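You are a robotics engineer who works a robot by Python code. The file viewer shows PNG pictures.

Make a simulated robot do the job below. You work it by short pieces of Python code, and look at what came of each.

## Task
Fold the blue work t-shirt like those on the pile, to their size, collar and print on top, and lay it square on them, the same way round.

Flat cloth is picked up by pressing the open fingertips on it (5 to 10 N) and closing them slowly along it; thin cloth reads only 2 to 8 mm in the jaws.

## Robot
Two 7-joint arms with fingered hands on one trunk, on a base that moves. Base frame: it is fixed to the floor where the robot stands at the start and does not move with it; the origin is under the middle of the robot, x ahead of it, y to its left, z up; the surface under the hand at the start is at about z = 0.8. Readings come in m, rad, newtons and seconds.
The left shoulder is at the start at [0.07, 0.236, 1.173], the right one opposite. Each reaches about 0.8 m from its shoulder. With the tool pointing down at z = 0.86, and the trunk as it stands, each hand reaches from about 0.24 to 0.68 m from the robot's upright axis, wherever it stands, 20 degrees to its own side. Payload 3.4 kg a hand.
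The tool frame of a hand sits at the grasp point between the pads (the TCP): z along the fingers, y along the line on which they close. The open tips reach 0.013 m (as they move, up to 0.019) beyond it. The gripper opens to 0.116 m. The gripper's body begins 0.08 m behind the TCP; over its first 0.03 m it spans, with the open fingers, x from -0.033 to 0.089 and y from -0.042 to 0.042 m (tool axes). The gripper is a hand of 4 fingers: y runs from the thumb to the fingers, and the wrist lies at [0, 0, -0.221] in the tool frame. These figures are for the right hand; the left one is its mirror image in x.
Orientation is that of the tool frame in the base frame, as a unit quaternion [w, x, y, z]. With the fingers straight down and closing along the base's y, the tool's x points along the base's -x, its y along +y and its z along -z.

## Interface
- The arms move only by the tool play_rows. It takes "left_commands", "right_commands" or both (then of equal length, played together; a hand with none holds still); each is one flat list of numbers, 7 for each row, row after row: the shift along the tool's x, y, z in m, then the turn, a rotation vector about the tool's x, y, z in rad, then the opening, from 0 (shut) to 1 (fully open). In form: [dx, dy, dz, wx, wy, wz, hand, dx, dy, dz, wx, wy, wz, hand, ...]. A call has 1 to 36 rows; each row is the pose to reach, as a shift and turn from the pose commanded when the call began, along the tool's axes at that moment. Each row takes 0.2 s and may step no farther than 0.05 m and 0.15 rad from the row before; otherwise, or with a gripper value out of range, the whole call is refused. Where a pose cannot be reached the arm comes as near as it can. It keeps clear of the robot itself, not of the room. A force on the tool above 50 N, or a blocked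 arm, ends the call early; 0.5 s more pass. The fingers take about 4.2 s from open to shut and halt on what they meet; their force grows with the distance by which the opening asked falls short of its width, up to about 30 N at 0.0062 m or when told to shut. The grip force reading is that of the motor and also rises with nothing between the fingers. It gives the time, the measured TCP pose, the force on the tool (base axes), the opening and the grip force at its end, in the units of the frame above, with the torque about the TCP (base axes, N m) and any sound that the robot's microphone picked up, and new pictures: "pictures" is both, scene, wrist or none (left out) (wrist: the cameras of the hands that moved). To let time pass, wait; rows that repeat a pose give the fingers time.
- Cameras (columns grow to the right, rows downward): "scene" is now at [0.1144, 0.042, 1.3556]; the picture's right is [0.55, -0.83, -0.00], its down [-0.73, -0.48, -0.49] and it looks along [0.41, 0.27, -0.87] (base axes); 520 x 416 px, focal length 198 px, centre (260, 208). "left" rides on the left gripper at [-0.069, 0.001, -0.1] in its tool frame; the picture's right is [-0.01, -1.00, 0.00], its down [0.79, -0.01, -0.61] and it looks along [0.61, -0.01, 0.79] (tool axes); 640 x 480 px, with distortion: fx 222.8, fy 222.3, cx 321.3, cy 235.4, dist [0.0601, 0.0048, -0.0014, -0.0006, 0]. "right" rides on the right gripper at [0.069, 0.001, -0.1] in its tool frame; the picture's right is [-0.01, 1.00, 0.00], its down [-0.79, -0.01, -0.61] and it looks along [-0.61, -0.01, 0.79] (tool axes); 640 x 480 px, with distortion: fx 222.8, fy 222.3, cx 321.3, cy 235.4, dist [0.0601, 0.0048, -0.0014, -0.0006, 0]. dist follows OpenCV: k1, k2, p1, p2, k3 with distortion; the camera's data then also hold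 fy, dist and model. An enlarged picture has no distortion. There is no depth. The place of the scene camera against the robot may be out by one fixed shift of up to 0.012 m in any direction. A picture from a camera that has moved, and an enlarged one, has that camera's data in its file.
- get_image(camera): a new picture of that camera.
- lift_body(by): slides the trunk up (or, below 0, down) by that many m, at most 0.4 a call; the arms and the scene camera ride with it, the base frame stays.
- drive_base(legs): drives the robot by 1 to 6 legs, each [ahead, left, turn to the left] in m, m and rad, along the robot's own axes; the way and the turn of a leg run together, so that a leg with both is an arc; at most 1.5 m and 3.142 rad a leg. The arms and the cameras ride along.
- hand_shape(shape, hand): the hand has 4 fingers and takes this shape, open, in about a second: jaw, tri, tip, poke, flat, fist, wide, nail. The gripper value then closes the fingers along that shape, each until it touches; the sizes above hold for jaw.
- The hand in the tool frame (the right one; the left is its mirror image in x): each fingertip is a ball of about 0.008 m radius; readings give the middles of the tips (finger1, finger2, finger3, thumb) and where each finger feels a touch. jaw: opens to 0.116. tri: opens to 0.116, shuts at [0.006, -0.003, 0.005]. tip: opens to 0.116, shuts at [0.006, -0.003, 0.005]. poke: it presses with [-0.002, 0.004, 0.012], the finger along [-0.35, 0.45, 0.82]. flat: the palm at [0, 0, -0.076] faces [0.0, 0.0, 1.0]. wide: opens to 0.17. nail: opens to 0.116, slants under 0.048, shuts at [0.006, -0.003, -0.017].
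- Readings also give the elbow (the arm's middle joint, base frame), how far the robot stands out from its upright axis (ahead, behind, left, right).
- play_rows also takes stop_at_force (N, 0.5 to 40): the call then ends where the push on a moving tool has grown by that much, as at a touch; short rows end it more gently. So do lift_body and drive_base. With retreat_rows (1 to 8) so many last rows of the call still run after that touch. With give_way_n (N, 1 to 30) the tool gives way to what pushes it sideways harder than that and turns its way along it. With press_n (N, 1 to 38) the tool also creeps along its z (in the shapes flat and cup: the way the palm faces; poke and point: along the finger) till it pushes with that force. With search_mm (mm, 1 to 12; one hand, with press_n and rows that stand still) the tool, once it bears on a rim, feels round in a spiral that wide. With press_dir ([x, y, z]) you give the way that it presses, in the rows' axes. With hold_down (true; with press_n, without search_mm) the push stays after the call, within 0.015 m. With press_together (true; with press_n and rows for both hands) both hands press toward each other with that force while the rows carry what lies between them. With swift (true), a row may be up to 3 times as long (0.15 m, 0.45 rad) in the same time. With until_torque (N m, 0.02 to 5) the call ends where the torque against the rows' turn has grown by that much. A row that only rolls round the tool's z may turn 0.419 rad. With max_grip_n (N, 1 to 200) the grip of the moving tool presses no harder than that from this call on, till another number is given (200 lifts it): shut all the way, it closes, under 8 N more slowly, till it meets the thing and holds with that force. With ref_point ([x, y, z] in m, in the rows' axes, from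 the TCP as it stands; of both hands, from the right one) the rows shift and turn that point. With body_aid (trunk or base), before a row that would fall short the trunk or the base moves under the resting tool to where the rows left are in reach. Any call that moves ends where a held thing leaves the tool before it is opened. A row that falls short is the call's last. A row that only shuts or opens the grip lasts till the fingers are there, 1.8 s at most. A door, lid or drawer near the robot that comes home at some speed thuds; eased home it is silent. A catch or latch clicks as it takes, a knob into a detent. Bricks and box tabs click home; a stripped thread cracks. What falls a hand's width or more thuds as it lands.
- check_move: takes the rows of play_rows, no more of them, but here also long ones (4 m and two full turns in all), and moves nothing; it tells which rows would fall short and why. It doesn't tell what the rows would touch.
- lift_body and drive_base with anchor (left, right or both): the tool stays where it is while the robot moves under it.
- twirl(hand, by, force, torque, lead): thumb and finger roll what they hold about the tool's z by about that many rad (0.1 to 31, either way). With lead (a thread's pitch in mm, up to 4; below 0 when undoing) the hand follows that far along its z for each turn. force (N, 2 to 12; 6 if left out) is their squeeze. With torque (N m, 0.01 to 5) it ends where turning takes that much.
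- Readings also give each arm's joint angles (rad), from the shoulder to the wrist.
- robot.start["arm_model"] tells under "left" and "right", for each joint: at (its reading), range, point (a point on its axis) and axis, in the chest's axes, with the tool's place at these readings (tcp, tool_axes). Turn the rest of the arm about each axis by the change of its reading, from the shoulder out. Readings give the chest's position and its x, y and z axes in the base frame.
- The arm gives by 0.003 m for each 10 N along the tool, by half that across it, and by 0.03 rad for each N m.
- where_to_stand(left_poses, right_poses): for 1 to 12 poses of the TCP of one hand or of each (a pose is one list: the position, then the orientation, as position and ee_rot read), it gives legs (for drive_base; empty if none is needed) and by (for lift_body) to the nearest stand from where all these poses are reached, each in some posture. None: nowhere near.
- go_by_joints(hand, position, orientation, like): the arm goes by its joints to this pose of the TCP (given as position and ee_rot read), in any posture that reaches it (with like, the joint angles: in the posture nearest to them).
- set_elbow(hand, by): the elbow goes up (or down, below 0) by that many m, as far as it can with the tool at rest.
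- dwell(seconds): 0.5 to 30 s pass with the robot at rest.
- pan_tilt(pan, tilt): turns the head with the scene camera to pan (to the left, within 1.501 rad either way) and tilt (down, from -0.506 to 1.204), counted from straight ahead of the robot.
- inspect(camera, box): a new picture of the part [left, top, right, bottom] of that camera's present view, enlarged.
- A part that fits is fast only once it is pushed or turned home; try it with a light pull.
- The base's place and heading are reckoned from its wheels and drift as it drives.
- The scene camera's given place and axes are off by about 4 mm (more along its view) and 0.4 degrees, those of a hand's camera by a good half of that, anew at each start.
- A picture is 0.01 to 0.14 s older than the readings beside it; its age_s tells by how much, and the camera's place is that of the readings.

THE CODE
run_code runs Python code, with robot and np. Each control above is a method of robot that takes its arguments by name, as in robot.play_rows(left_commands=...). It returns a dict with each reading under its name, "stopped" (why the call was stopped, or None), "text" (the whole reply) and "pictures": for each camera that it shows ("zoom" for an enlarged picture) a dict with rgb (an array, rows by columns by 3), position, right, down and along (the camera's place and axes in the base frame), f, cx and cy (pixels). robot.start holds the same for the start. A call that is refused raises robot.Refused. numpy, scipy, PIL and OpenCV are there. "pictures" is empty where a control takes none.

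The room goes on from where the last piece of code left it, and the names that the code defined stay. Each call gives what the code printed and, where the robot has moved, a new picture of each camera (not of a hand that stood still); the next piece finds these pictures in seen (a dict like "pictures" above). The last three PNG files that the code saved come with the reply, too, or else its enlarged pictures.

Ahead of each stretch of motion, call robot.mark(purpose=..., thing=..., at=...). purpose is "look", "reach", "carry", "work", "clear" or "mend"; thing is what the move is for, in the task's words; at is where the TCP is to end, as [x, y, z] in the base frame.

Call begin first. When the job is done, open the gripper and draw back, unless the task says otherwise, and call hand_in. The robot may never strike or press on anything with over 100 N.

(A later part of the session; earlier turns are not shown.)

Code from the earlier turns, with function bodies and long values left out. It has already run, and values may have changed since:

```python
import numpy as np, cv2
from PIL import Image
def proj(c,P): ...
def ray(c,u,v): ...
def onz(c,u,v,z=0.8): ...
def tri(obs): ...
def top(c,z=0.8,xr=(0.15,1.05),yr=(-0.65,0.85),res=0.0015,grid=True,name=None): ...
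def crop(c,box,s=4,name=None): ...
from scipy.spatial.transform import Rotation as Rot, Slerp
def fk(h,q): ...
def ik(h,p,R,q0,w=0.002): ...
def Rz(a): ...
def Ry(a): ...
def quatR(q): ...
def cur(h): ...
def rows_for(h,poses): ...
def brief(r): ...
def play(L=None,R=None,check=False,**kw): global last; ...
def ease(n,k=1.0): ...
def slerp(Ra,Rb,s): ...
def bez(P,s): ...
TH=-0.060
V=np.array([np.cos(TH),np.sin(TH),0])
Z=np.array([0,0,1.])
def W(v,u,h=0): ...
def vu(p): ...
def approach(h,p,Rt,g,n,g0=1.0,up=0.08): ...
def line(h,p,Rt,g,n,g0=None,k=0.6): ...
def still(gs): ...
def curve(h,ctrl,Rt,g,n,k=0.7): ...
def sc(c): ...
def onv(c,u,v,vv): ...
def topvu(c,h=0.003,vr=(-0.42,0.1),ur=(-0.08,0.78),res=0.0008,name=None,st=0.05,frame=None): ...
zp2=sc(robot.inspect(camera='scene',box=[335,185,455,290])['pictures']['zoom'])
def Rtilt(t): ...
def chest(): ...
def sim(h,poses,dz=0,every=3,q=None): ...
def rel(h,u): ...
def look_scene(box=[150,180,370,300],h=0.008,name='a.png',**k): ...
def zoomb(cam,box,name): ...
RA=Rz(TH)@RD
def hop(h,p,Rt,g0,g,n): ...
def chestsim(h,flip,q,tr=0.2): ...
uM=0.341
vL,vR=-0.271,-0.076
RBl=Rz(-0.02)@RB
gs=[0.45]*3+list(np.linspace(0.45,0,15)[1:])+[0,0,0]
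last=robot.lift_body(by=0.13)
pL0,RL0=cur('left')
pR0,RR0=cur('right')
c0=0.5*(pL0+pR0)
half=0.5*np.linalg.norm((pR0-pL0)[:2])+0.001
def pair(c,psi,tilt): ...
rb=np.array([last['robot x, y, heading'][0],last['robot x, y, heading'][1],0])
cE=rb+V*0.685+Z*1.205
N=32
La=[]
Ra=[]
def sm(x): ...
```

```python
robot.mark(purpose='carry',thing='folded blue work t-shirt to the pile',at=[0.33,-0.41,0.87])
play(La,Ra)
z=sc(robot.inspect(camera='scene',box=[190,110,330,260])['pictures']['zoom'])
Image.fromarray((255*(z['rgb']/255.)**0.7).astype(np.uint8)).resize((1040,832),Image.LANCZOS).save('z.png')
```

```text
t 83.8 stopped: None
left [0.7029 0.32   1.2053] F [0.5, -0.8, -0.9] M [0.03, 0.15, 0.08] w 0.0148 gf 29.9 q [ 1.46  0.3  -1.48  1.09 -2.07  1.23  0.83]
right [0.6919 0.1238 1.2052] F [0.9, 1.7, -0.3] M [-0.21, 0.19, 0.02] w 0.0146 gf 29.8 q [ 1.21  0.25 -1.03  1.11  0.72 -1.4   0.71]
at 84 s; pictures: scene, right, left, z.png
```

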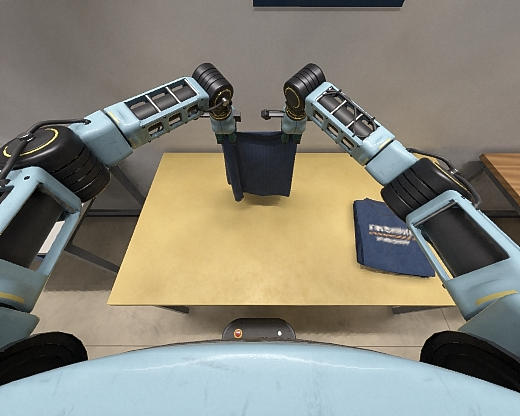

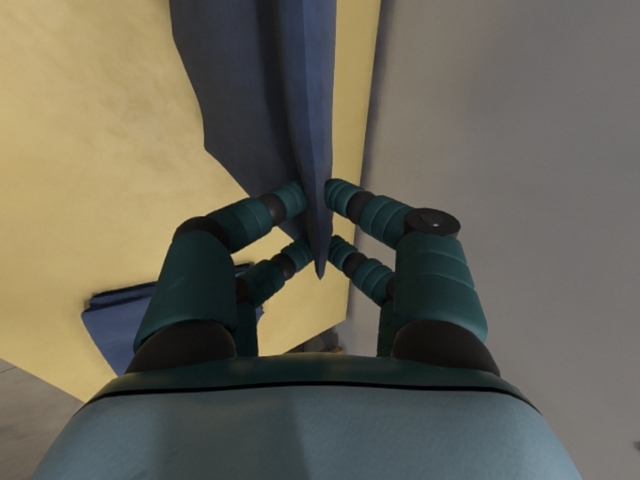

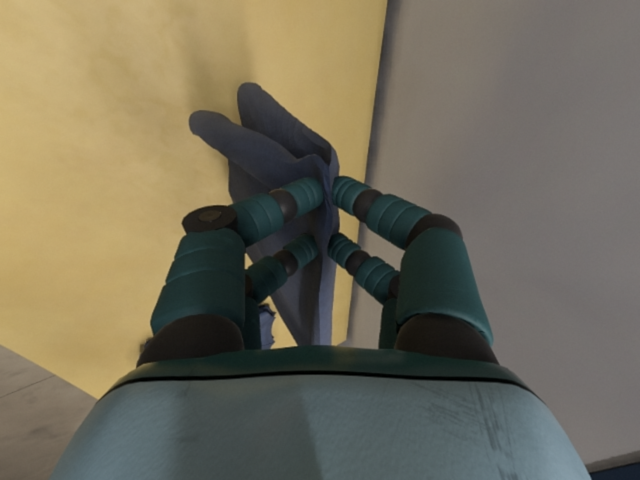

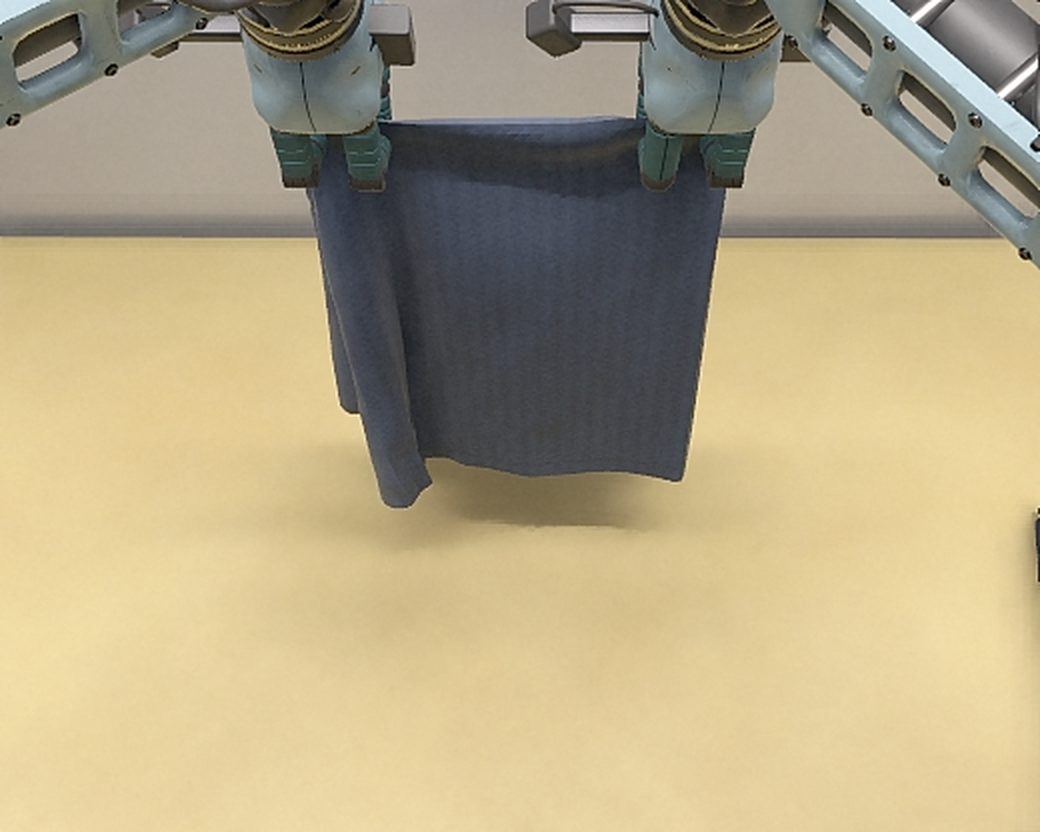

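```python
a=zoomb('left',[150,60,390,240],'a.png'); b=zoomb('right',[120,0,400,280],'b.png')
Lc=seen['left']; S=sc(seen['scene'])
# hem-left corner and collar-left corner
def zpx(u,v): return u/2,v/2
p,e=tri([(Lc,193,118),(z,*zpx(395,505))]); print(vu(p),e)
p,e=tri([(Lc,245,85),(z,*zpx(345,410))]); print(vu(p),e)
p,e=tri([(seen['right'],204,148),(z,*zpx(683,480))]); print(vu(p),e)
print(vu(cur('left')[0]),vu(cur('right')[0]))
```

```text
[0.0232 0.4325 0.0634] [0.819428532286332, 0.5505439600993013]
[0.1016 0.4752 0.093 ] [1.0408089125710787, 0.6816031160021956]
[0.0251 0.1988 0.0963] [2.408652203674727, 1.9311972658889518]
[0.057  0.4332 0.4053] [0.0578 0.2367 0.4052]
at 86 s; pictures: a.png, b.png
```

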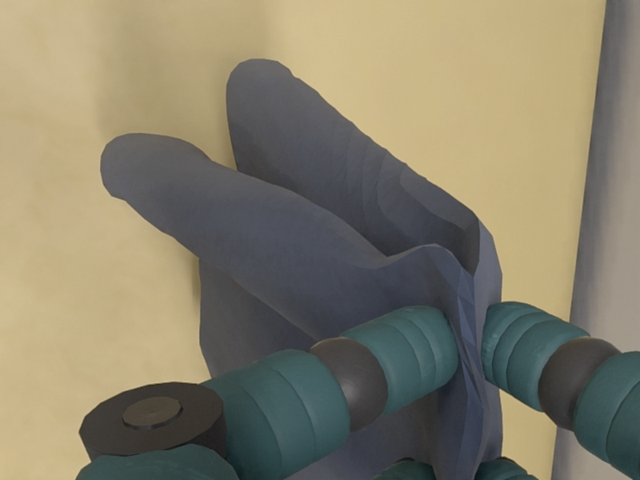

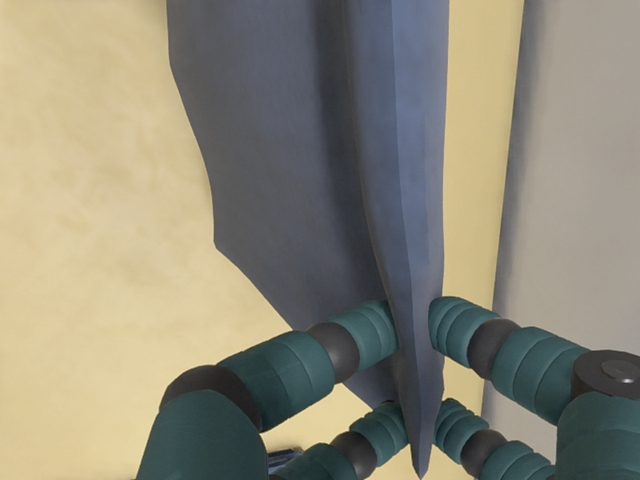

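```python
last=robot.drive_base(legs=[[0.029,-0.505,-0.1435]]); brief(last); print(last['robot x, y, heading'])
z=sc(robot.inspect(camera='scene',box=[185,150,335,300])['pictures']['zoom'])
Image.fromarray((255*(z['rgb']/255.)**0.7).astype(np.uint8)).resize((1040,832),Image.LANCZOS).save('z.png')
PH=-0.2025
PA=np.array([np.cos(PH),np.sin(PH),0]); PB=np.array([-np.sin(PH),np.cos(PH),0]); PO=np.array([0.315,-0.31,0.8])
FR=(PO,PA,PB)
def ab(p): d=np.asarray(p)-PO; return np.array([d@PA,d@PB,d[2]])
topvu(z,h=0.033,vr=(-0.08,0.44),ur=(-0.22,0.22),res=0.0006,name='a.png',frame=FR)
topvu(zp2,h=0.033,vr=(-0.08,0.44),ur=(-0.22,0.22),res=0.0006,name='b.png',frame=FR)
print(ab(cur('left')[0]),ab(cur('right')[0]))
```

```text
t 89.9 stopped: None
left [ 0.6677 -0.2802  1.2059] F [1.1, -1.4, -0.4] M [0.1, 0.27, 0.1] w 0.0148 gf 30.5 q [ 1.46  0.3  -1.48  1.09 -2.06  1.23  0.83]
right [ 0.6295 -0.4733  1.2052] F [1.4, 1.7, -0.4] M [-0.2, 0.24, 0.02] w 0.0146 gf 29.9 q [ 1.21  0.25 -1.03  1.11  0.72 -1.4   0.71]
[-0.0182, -0.2393, -0.197]
[0.3395 0.1001 0.4059] [ 0.3409 -0.0967  0.4052]
at 90 s; pictures: scene, right, left, z.png, a.png, b.png
```

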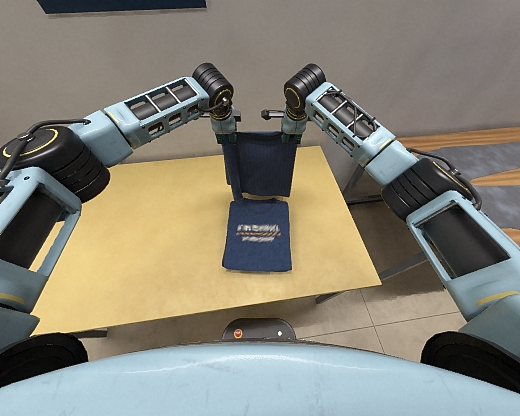

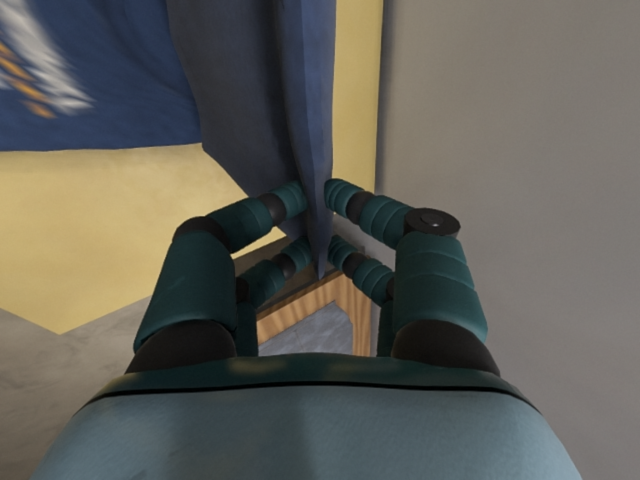

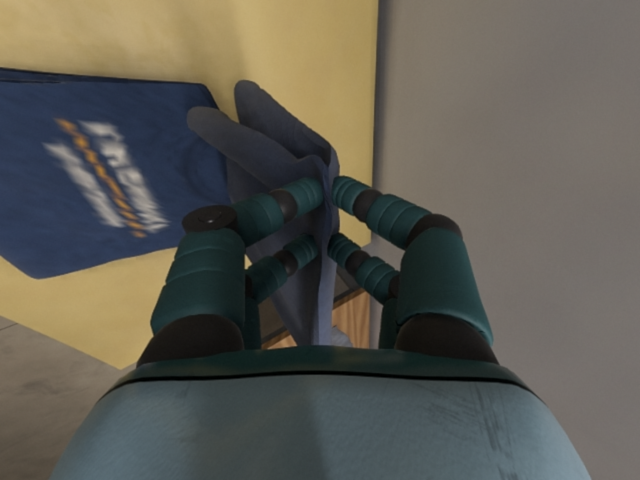

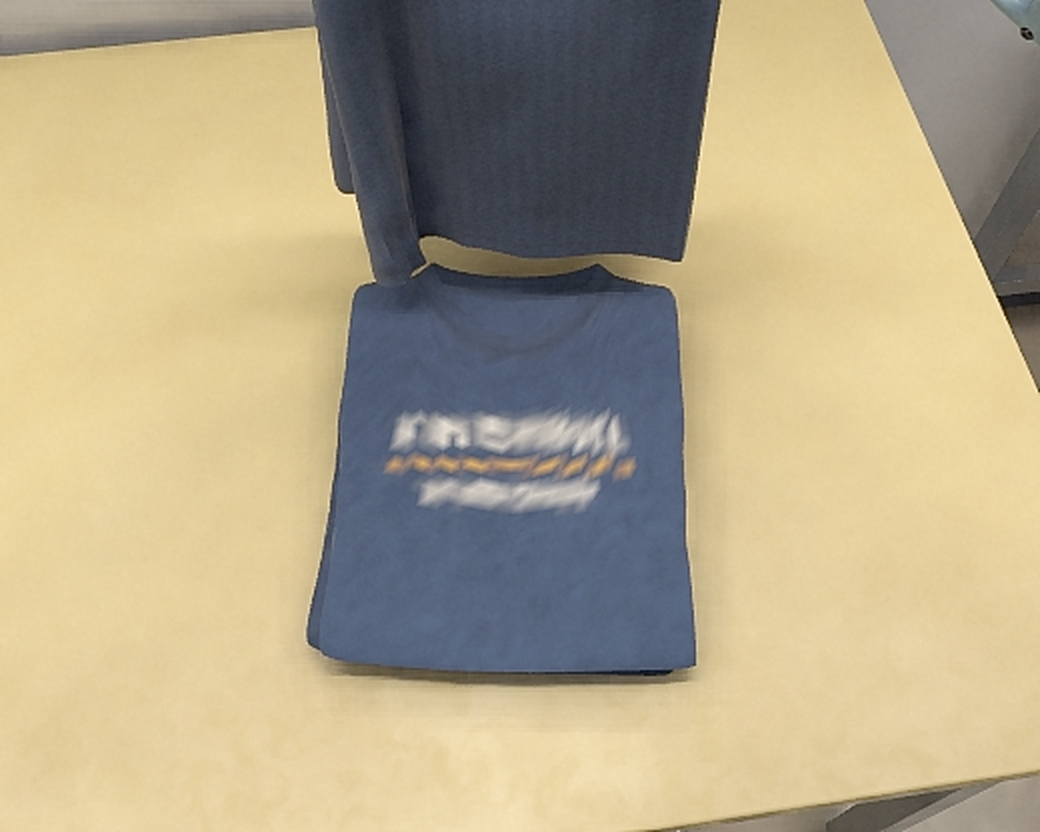

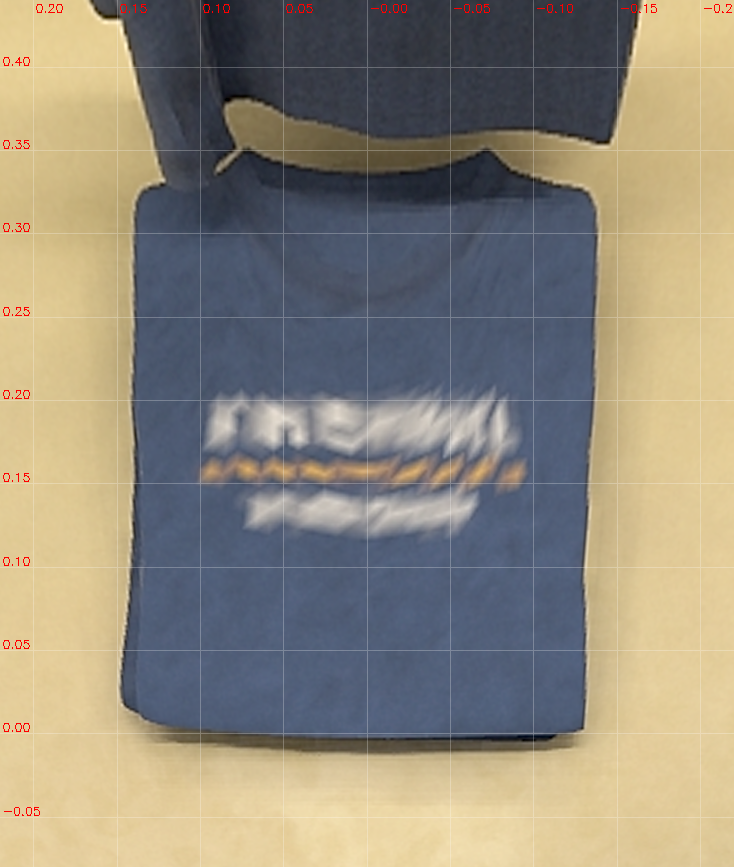

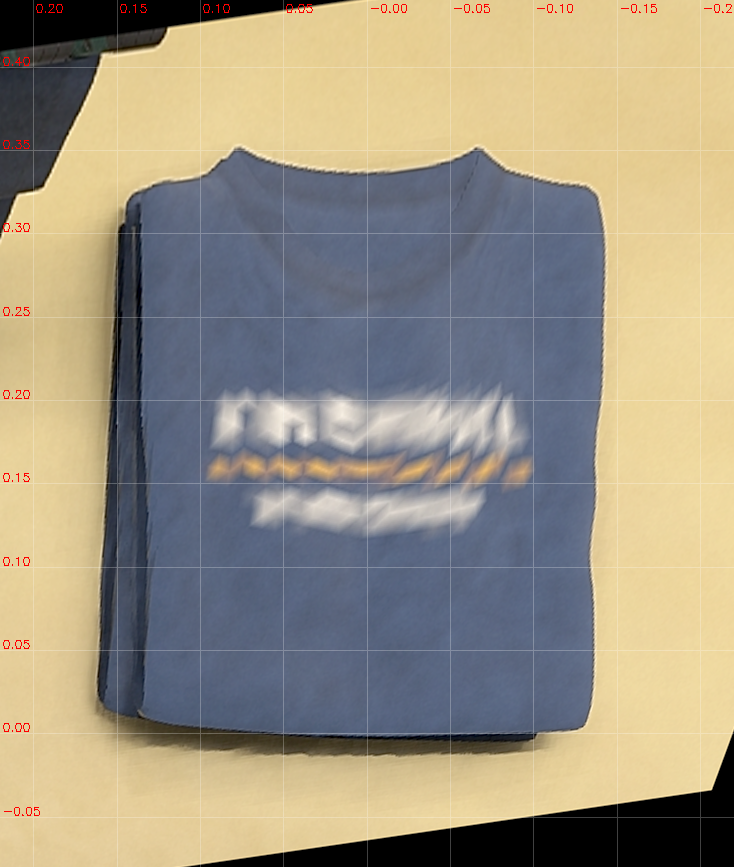

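```python
Lc,Rc=seen['left'],seen['right']
for o in ([(Lc,59,120),(z,193,234)],[(Lc,141,236),(z,316,234)],[(Rc,52,116),(z,316,234)],[(Lc,38,278),(z,347,333)]):
    p,e=tri(o); print(ab(p),e)
topvu(Lc,h=0.037,vr=(-0.08,0.44),ur=(-0.22,0.22),res=0.0008,name='a.png',frame=FR)
topvu(Rc,h=0.037,vr=(-0.08,0.44),ur=(-0.22,0.22),res=0.0008,name='b.png',frame=FR)
PSI=PH-(TH+np.pi/2)
def PP(a,b,h): return PO+PA*a+PB*b+Z*h
from scipy.interpolate import PchipInterpolator
def pathrows(keys,n,k=0.6):
    keys=np.array(keys,float); d=np.r_[0,np.cumsum(np.linalg.norm(np.diff(keys[:,:3],axis=0),axis=1))]
    f=PchipInterpolator(d/d[-1],keys,axis=0); La=[];Ra=[]
    for s in ease(n,k):
        a,b,h,t,g=f(s); l,r_=pair(PP(a,b,h),PSI,t); La.append((*l,float(np.clip(g,0,1)))); Ra.append((*r_,float(np.clip(g,0,1))))
    return La,Ra
b0=0.003
K1=[(0.340,0.002,0.405,0.5,0),(0.378,b0,0.385,0.6,0),(0.38,b0,0.345,0.6,0),(0.31,b0,0.318,0.52,0),(0.22,b0,0.238,0.45,0)]
La,Ra=pathrows(K1,22); play(La,Ra,check=True)
La2,Ra2=pathrows(K1+[(0.025,b0,0.065,0.3,0)],34); play(La2,Ra2,check=True)
```

```text
[0.1554 0.0994 0.0293] [0.4702274770684384, 0.19750507275078463]
[ 0.1574 -0.0938  0.0266] [0.07742557303093321, 0.03091722487708308]
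[ 0.1559 -0.0928  0.0296] [0.6618260164205955, 0.4183382673401833]
[ 0.0062 -0.1324  0.0183] [0.9446433442684233, 0.7317184295908177]
every row is in reach
left fingertips at the last pose, as now bent (base frame): [[0.55, -0.235, 1.034], [0.541, -0.272, 1.032], [0.557, -0.275, 1.04], [0.566, -0.238, 1.041]]
right fingertips at the last pose, as now bent (base frame): [[0.524, -0.43, 1.04], [0.516, -0.467, 1.04], [0.501, -0.464, 1.034], [0.507, -0.427, 1.032]]
every row is in reach
left fingertips at the last pose, as now bent (base frame): [[0.359, -0.196, 0.862], [0.349, -0.233, 0.86], [0.366, -0.236, 0.866], [0.375, -0.199, 0.866]]
right fingertips at the last pose, as now bent (base frame): [[0.333, -0.391, 0.865], [0.326, -0.428, 0.865], [0.31, -0.425, 0.861], [0.316, -0.388, 0.86]]
at 91 s; pictures: scene, a.png, b.png
```

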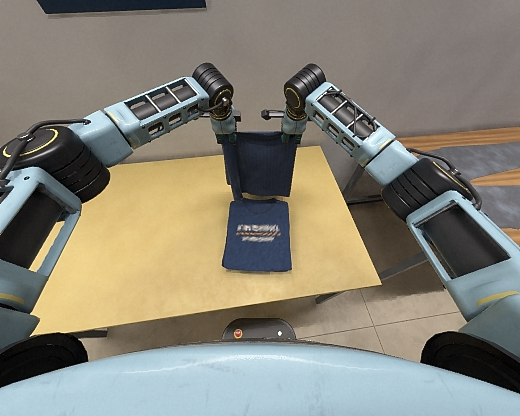

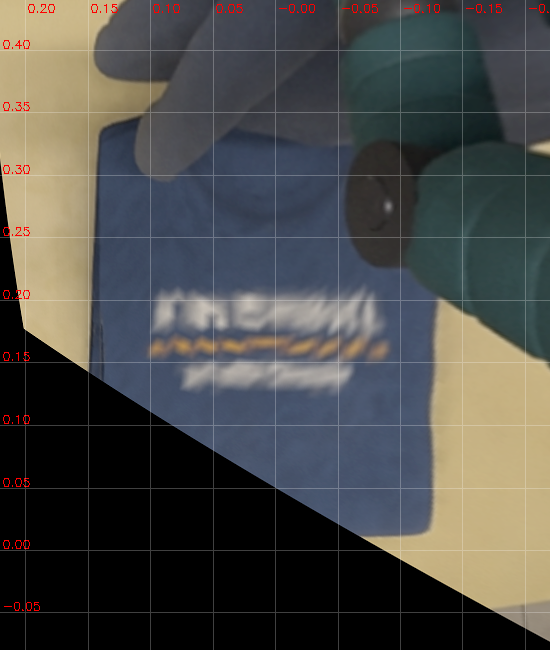

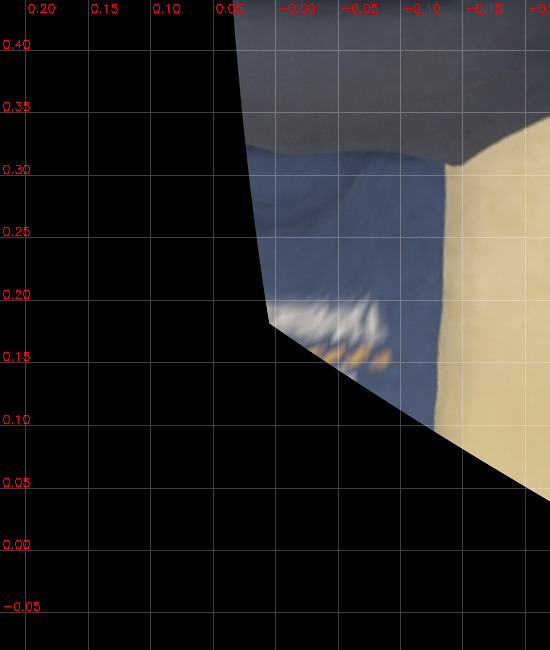

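```python
K1=[(0.340,0.002,0.405,0.5,0),(0.378,b0,0.383,0.6,0),(0.38,b0,0.340,0.6,0),(0.31,b0,0.312,0.52,0),(0.21,b0,0.222,0.45,0)]
La,Ra=pathrows(K1,24); play(La,Ra)
z=sc(robot.inspect(camera='scene',box=[195,150,325,280])['pictures']['zoom'])
Image.fromarray((255*(z['rgb']/255.)**0.6).astype(np.uint8)).resize((1040,832),Image.LANCZOS).save('z.png')
a=zoomb('left',[140,20,460,260],'a.png'); b=zoomb('right',[140,0,460,240],'b.png')
```

```text
t 96.7 stopped: None
left [ 0.5408 -0.2519  1.0218] F [1.3, -1.4, 0.4] M [0.14, 0.3, 0.11] w 0.0148 gf 29.4 q [ 1.13  0.5  -1.65  1.52 -2.41  1.1   1.25]
right [ 0.5014 -0.4445  1.0223] F [1.4, 1.5, 0.0] M [-0.17, 0.2, 0.03] w 0.0143 gf 30.5 q [ 0.78  0.46 -1.19  1.53  0.5  -1.26  1.03]
at 98 s; pictures: scene, right, left, z.png, a.png, b.png
```

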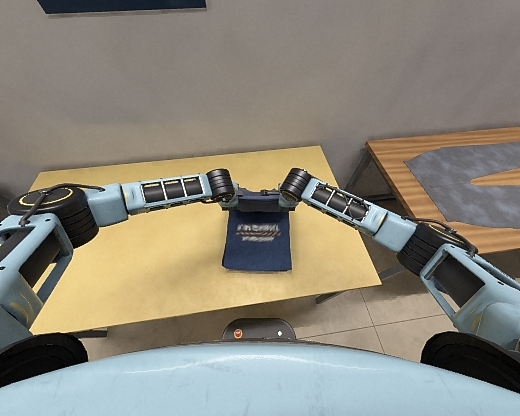

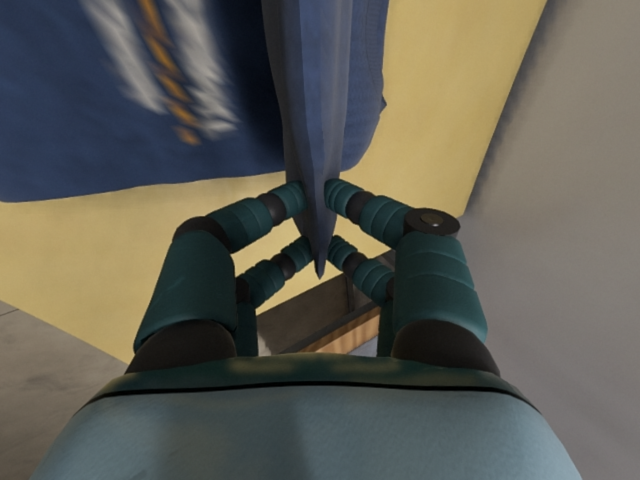

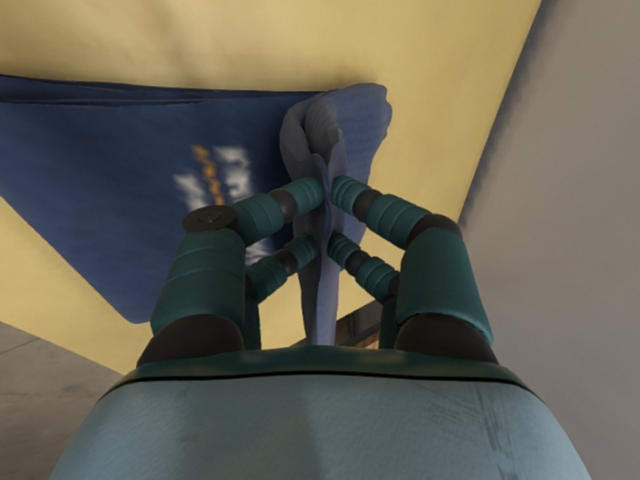

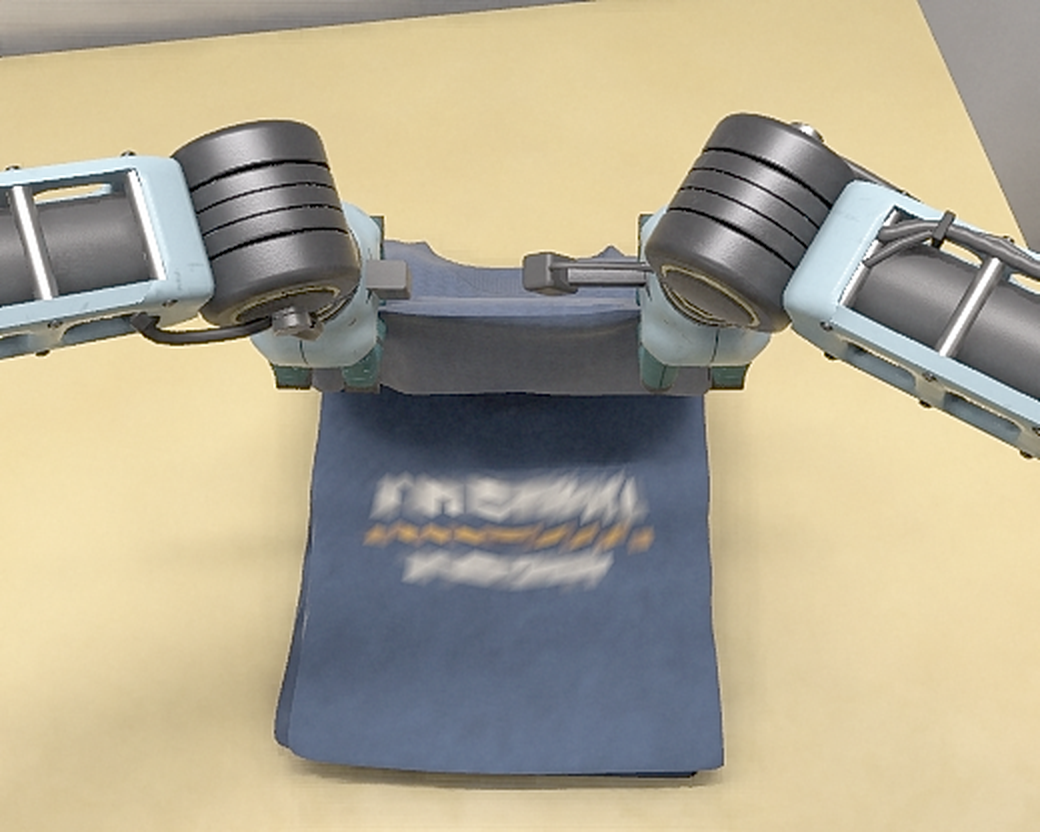

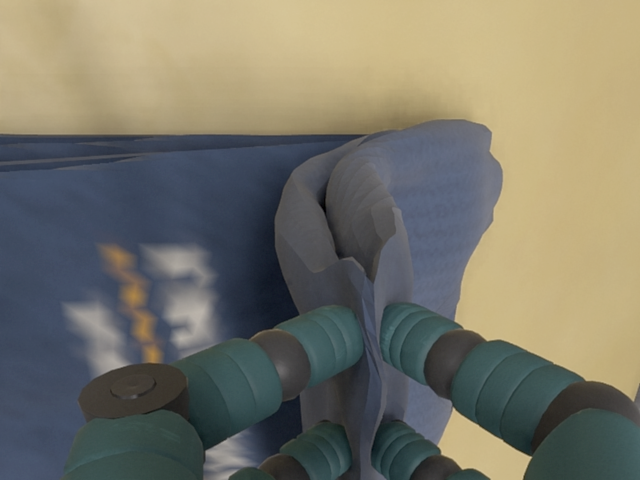

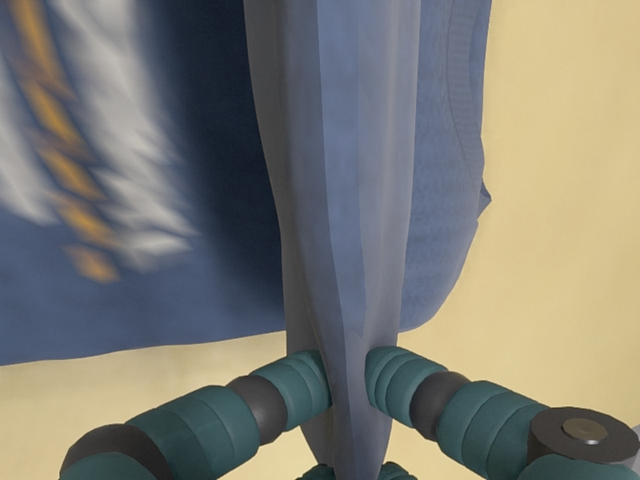

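```python
Lc,Rc=seen['left'],seen['right']
p,e=tri([(b,491,201),(z,305,122)]); print('right collar tip',ab(p),e)
topvu(z,h=0.04,vr=(-0.08,0.44),ur=(-0.22,0.22),res=0.0008,name='c.png',frame=FR)
topvu(Lc,h=0.04,vr=(-0.08,0.44),ur=(-0.22,0.22),res=0.0008,name='a.png',frame=FR)
topvu(Rc,h=0.04,vr=(-0.08,0.44),ur=(-0.22,0.22),res=0.0008,name='b.png',frame=FR)
```

```text
right collar tip [ 0.4242 -0.0784  0.0075] [3.7159821809450566, 1.5978740080728906]
at 98 s; pictures: c.png, a.png, b.png
```

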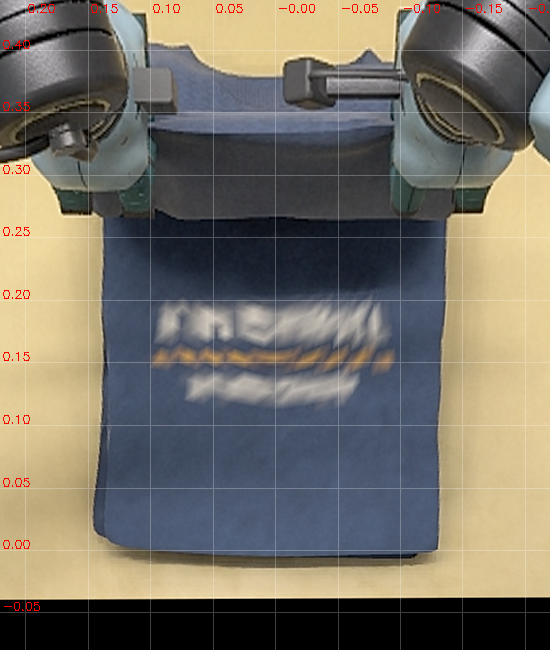

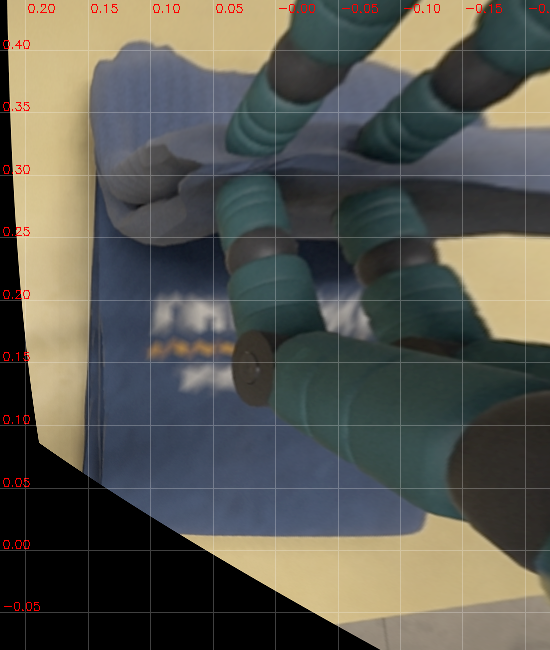

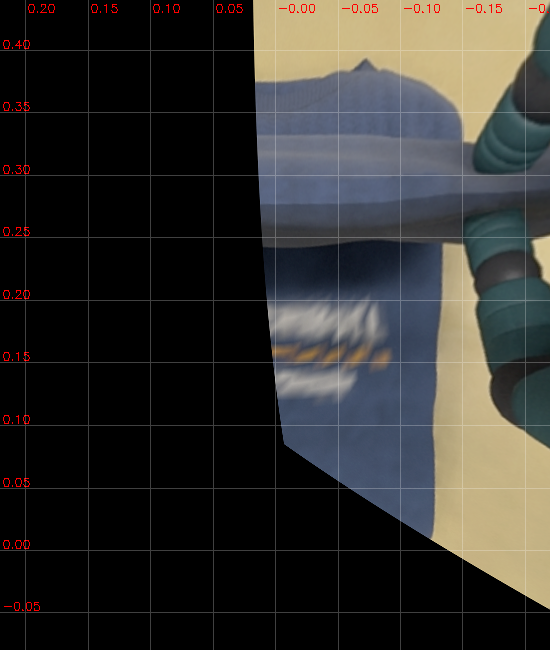

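```python
K2=[(0.21,b0,0.222,0.45,0),(0.14,b0,0.19,0.41,0),(0.095,b0,0.14,0.37,0)]
La,Ra=pathrows(K2,13); play(La,Ra)
z=sc(robot.inspect(camera='scene',box=[195,165,325,285])['pictures']['zoom'])
Image.fromarray((255*(z['rgb']/255.)**0.6).astype(np.uint8)).resize((1040,832),Image.LANCZOS).save('z.png')
topvu(z,h=0.04,vr=(-0.08,0.44),ur=(-0.22,0.22),res=0.0008,name='c.png',frame=FR)
```

```text
t 105.1 stopped: None
left [ 0.4287 -0.2305  0.94  ] F [0.2, -0.3, 1.1] M [-0.02, 0.11, 0.08] w 0.0148 gf 29.9 q [ 0.96  0.55 -1.78  1.68 -2.6   1.09  1.47]
right [ 0.3886 -0.4227  0.9399] F [1.7, 1.2, 0.7] M [-0.15, 0.25, 0.05] w 0.0143 gf 30.1 q [ 0.56  0.55 -1.3   1.69  0.34 -1.23  1.21]
at 105 s; pictures: scene, right, left, z.png, c.png
```

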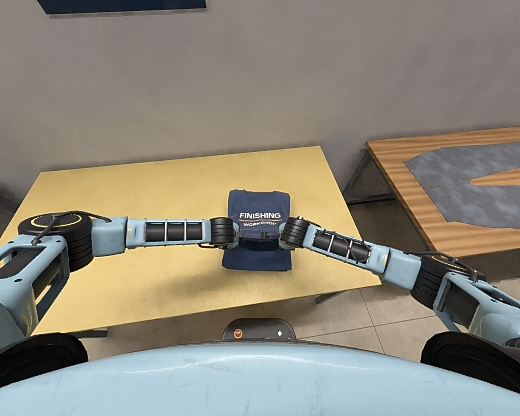

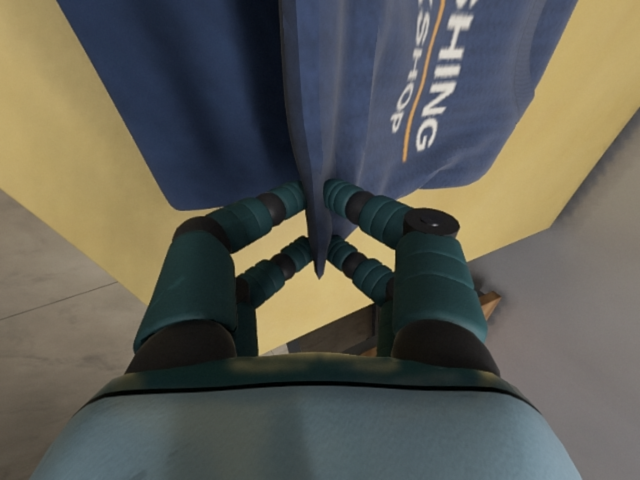

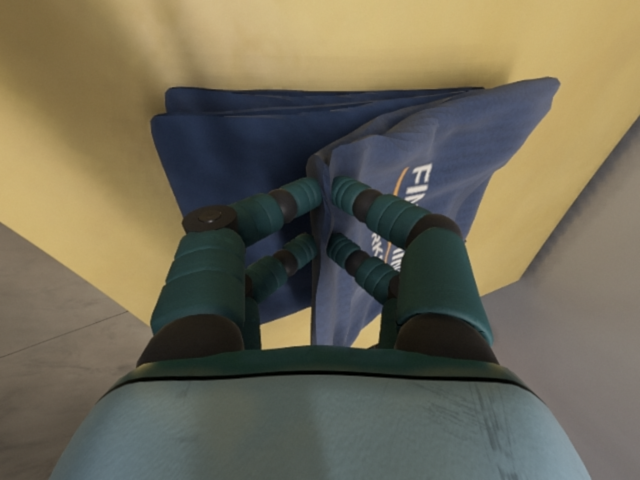

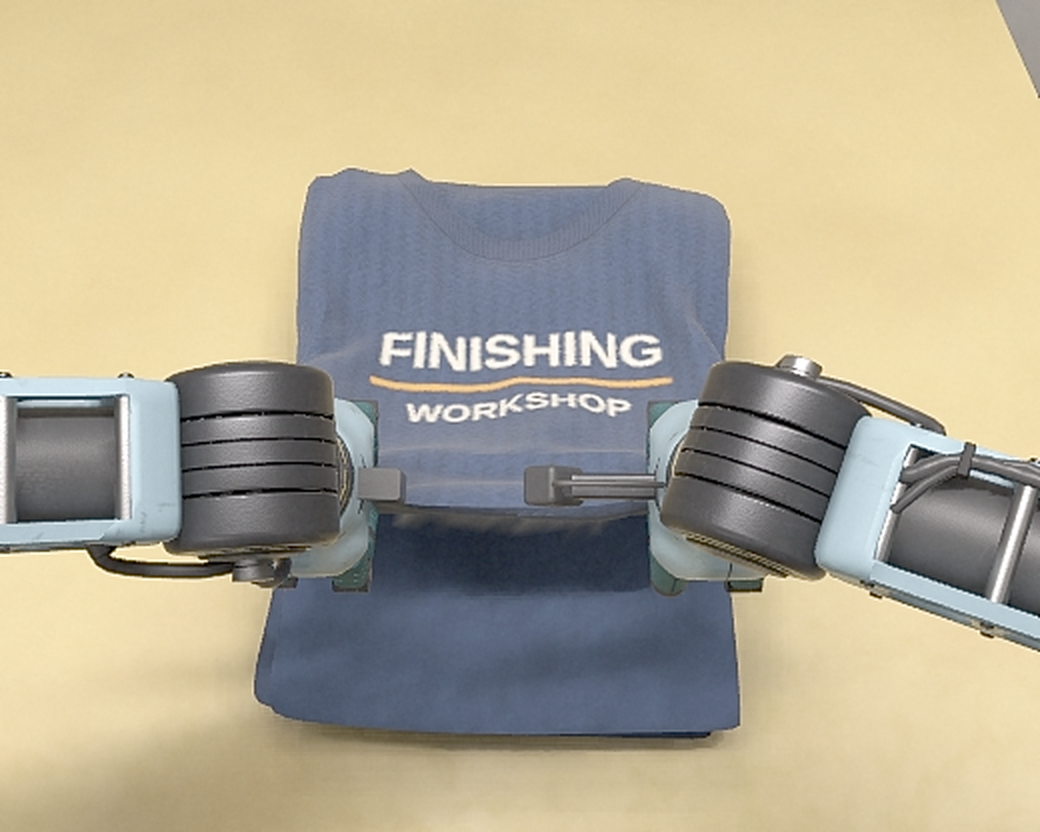

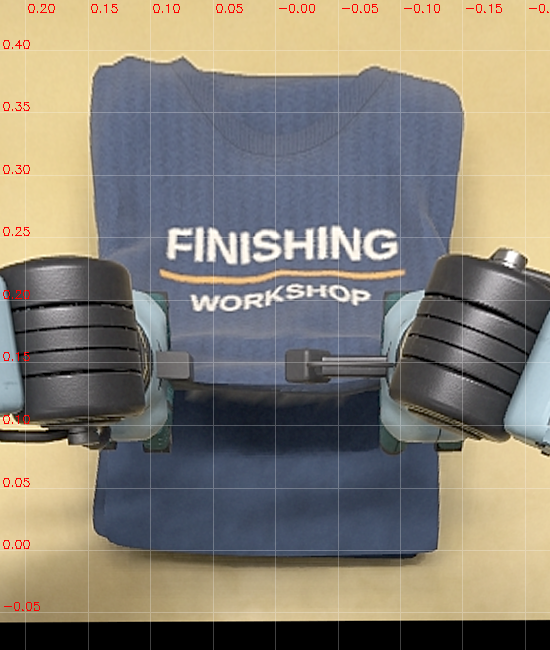

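```python
Lc,Rc=seen['left'],seen['right']
for nm,o in (('bar L',[(Lc,406,168),(z,186,190)]),('bar R',[(Rc,405,161),(z,335.5,190)]),('corner L',[(Lc,556,78),(z,158,89)]),('neck low',[(Rc,520,52),(z,258,131)])):
    p,e=tri(o); print(nm,ab(p),e)
a=zoomb('left',[280,40,600,280],'a.png'); b=zoomb('right',[300,0,620,240],'b.png')
print(ab(onz(Lc,152,120,0.825)),ab(onz(Lc,167,90,0.81)))
```

```text
bar L [0.2079 0.0879 0.0668] [1.9559401785699944, 1.265563702988312]
bar R [ 0.2065 -0.1003  0.0671] [0.48028973456771207, 0.3487632628691043]
corner L [0.3808 0.1411 0.0477] [3.6343528230311164, 1.4400509590565262]
neck low [ 0.2972 -0.016   0.0637] [27.811010192315106, 10.14812598790884]
[0.0134 0.1353 0.025 ] [0.0272 0.151  0.01  ]
at 105 s; pictures: a.png, b.png
```

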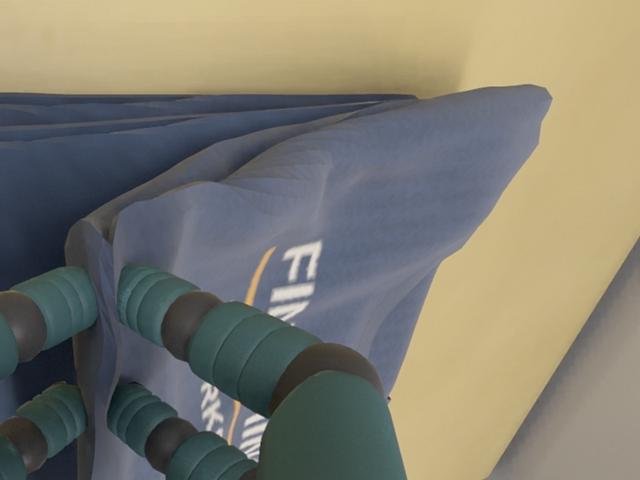

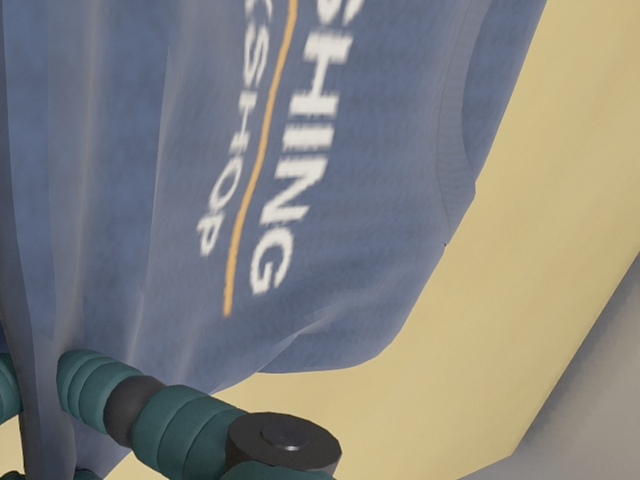

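```python
K3=[(0.095,b0,0.14,0.37,0),(0.05,0.004,0.118,0.34,0),(0.028,0.004,0.082,0.3,0)]
La,Ra=pathrows(K3,12); play(La,Ra)
z=sc(robot.inspect(camera='scene',box=[195,175,325,290])['pictures']['zoom'])
Image.fromarray((255*(z['rgb']/255.)**0.6).astype(np.uint8)).resize((1040,832),Image.LANCZOS).save('z.png')
topvu(z,h=0.045,vr=(-0.08,0.44),ur=(-0.22,0.22),res=0.0008,name='c.png',frame=FR)
a=zoomb('left',[220,40,640,355],'a.png')
```

```text
t 108.3 stopped: None
left [ 0.3627 -0.2155  0.8823] F [1.3, 0.2, 0.9] M [-0.06, 0.16, 0.04] w 0.0148 gf 29.6 q [ 0.81  0.53 -1.83  1.65 -2.72  1.06  1.57]
right [ 0.3232 -0.4071  0.8826] F [1.6, 0.6, 0.3] M [-0.07, 0.15, 0.05] w 0.0143 gf 29.9 q [ 0.42  0.54 -1.34  1.65  0.26 -1.16  1.28]
at 109 s; pictures: scene, right, left, z.png, c.png, a.png
```

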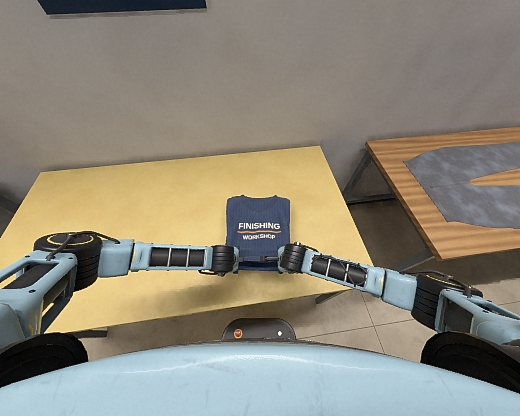

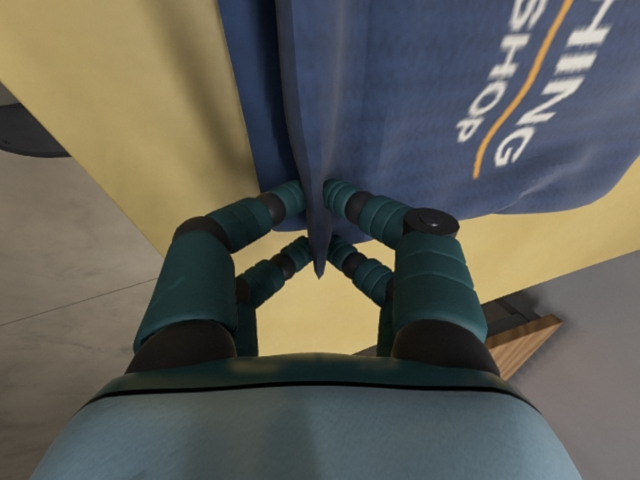

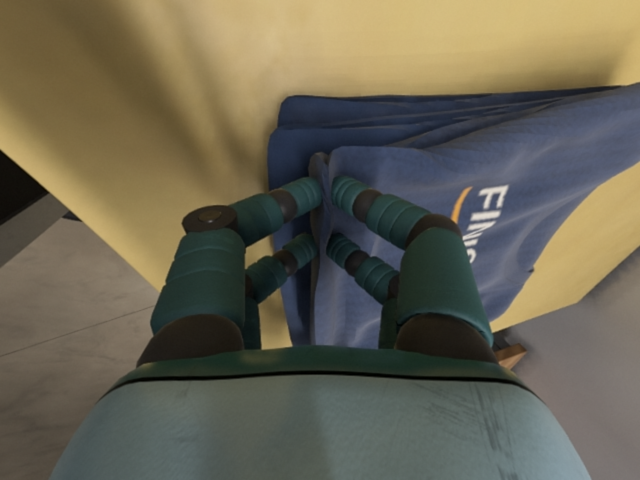

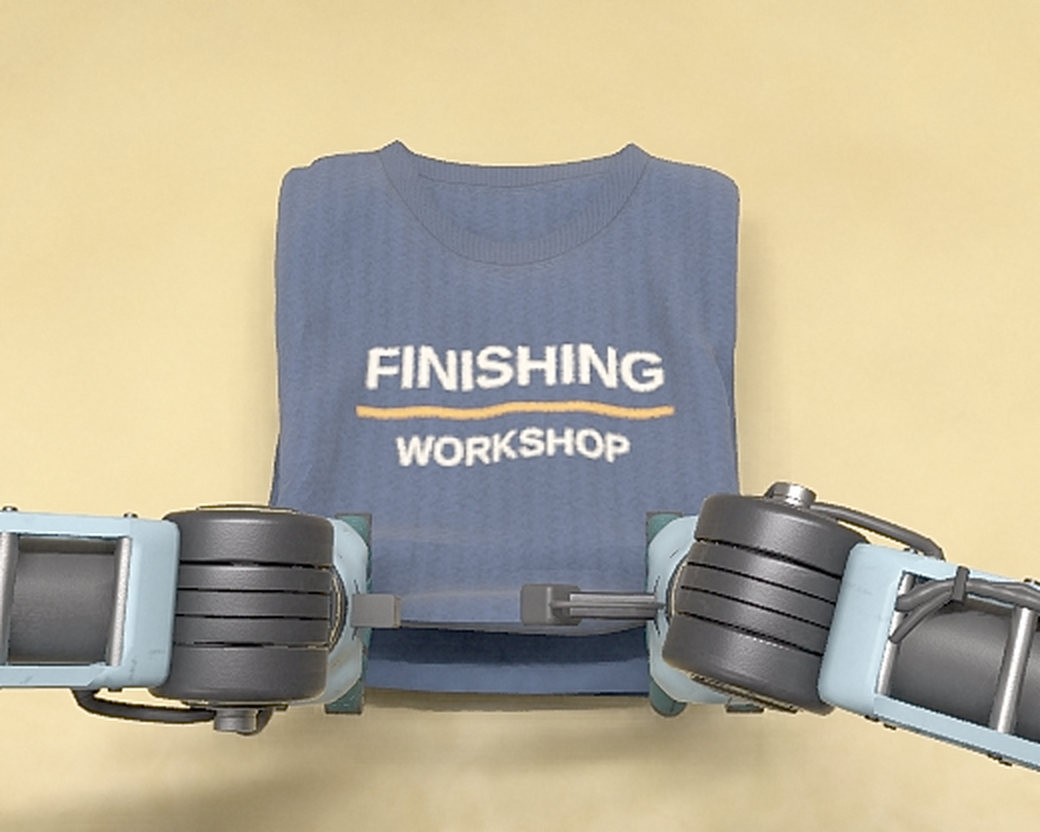

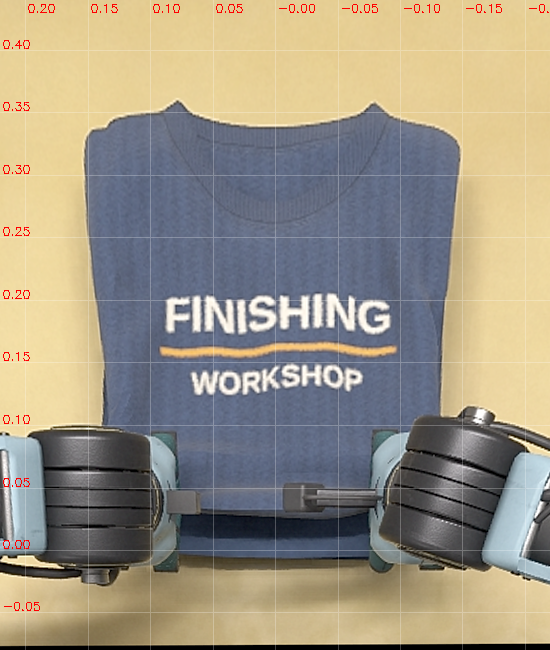

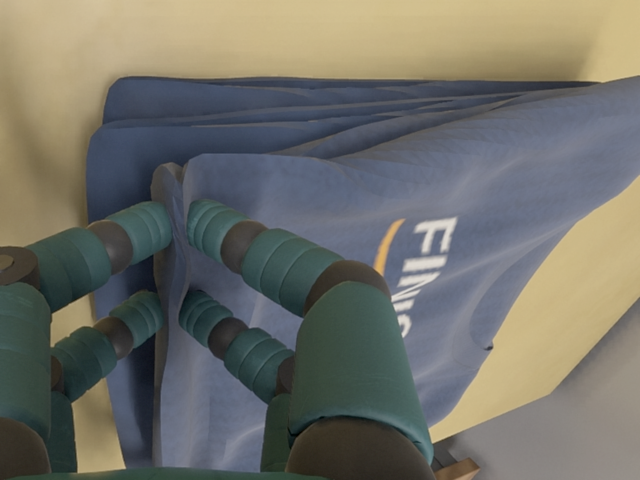

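```python
K4=[(0.028,0.004,0.082,0.3,0),(0.024,0.004,0.06,0.28,0)]
La,Ra=pathrows(K4,4); play(La,Ra)
robot.mark(purpose='clear',thing='folded blue work t-shirt on the pile',at=list(PP(-0.02,-0.2,0.22)))
La=[];Ra=[]
for i,s in enumerate(np.linspace(0,1,8)[1:]):
    l,r_=pair(PP(0.024-0.021*s**1.5,0.004,0.060),PSI,0.28-0.08*s); g=0.35*min(1,(i+1)/6)
    La.append((*l,g)); Ra.append((*r_,g))
play(La,Ra)
z=sc(robot.inspect(camera='scene',box=[195,175,325,290])['pictures']['zoom'])
topvu(z,h=0.045,vr=(-0.08,0.44),ur=(-0.22,0.22),res=0.0008,name='c.png',frame=FR)
a=zoomb('left',[200,40,600,340],'a.png'); b=zoomb('right',[180,20,580,320],'b.png')
```

```text
t 112.4 stopped: None
left [ 0.3596 -0.2148  0.862 ] F [1.7, 0.3, 4.9] M [-0.06, 0.17, 0.04] w 0.0148 gf 30.0 q [ 0.8   0.49 -1.85  1.56 -2.7   1.    1.56]
right [ 0.3188 -0.4064  0.8608] F [0.9, 1.0, 4.0] M [-0.04, 0.05, 0.05] w 0.0143 gf 30.5 q [ 0.43  0.5  -1.38  1.56  0.26 -1.11  1.28]
t 114.3 stopped: None
left [ 0.3391 -0.2098  0.858 ] F [0.4, 0.6, 1.4] M [-0.08, 0.06, 0.0] w 0.0239 gf 10.8 q [ 0.79  0.5  -1.85  1.58 -2.62  1.01  1.52]
right [ 0.2999 -0.4037  0.859 ] F [1.4, 0.1, 0.3] M [-0.02, 0.21, 0.01] w 0.0398 gf 0.1 q [ 0.42  0.52 -1.37  1.58  0.34 -1.14  1.24]
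at 114 s; pictures: scene, right, left, c.png, a.png, b.png
```

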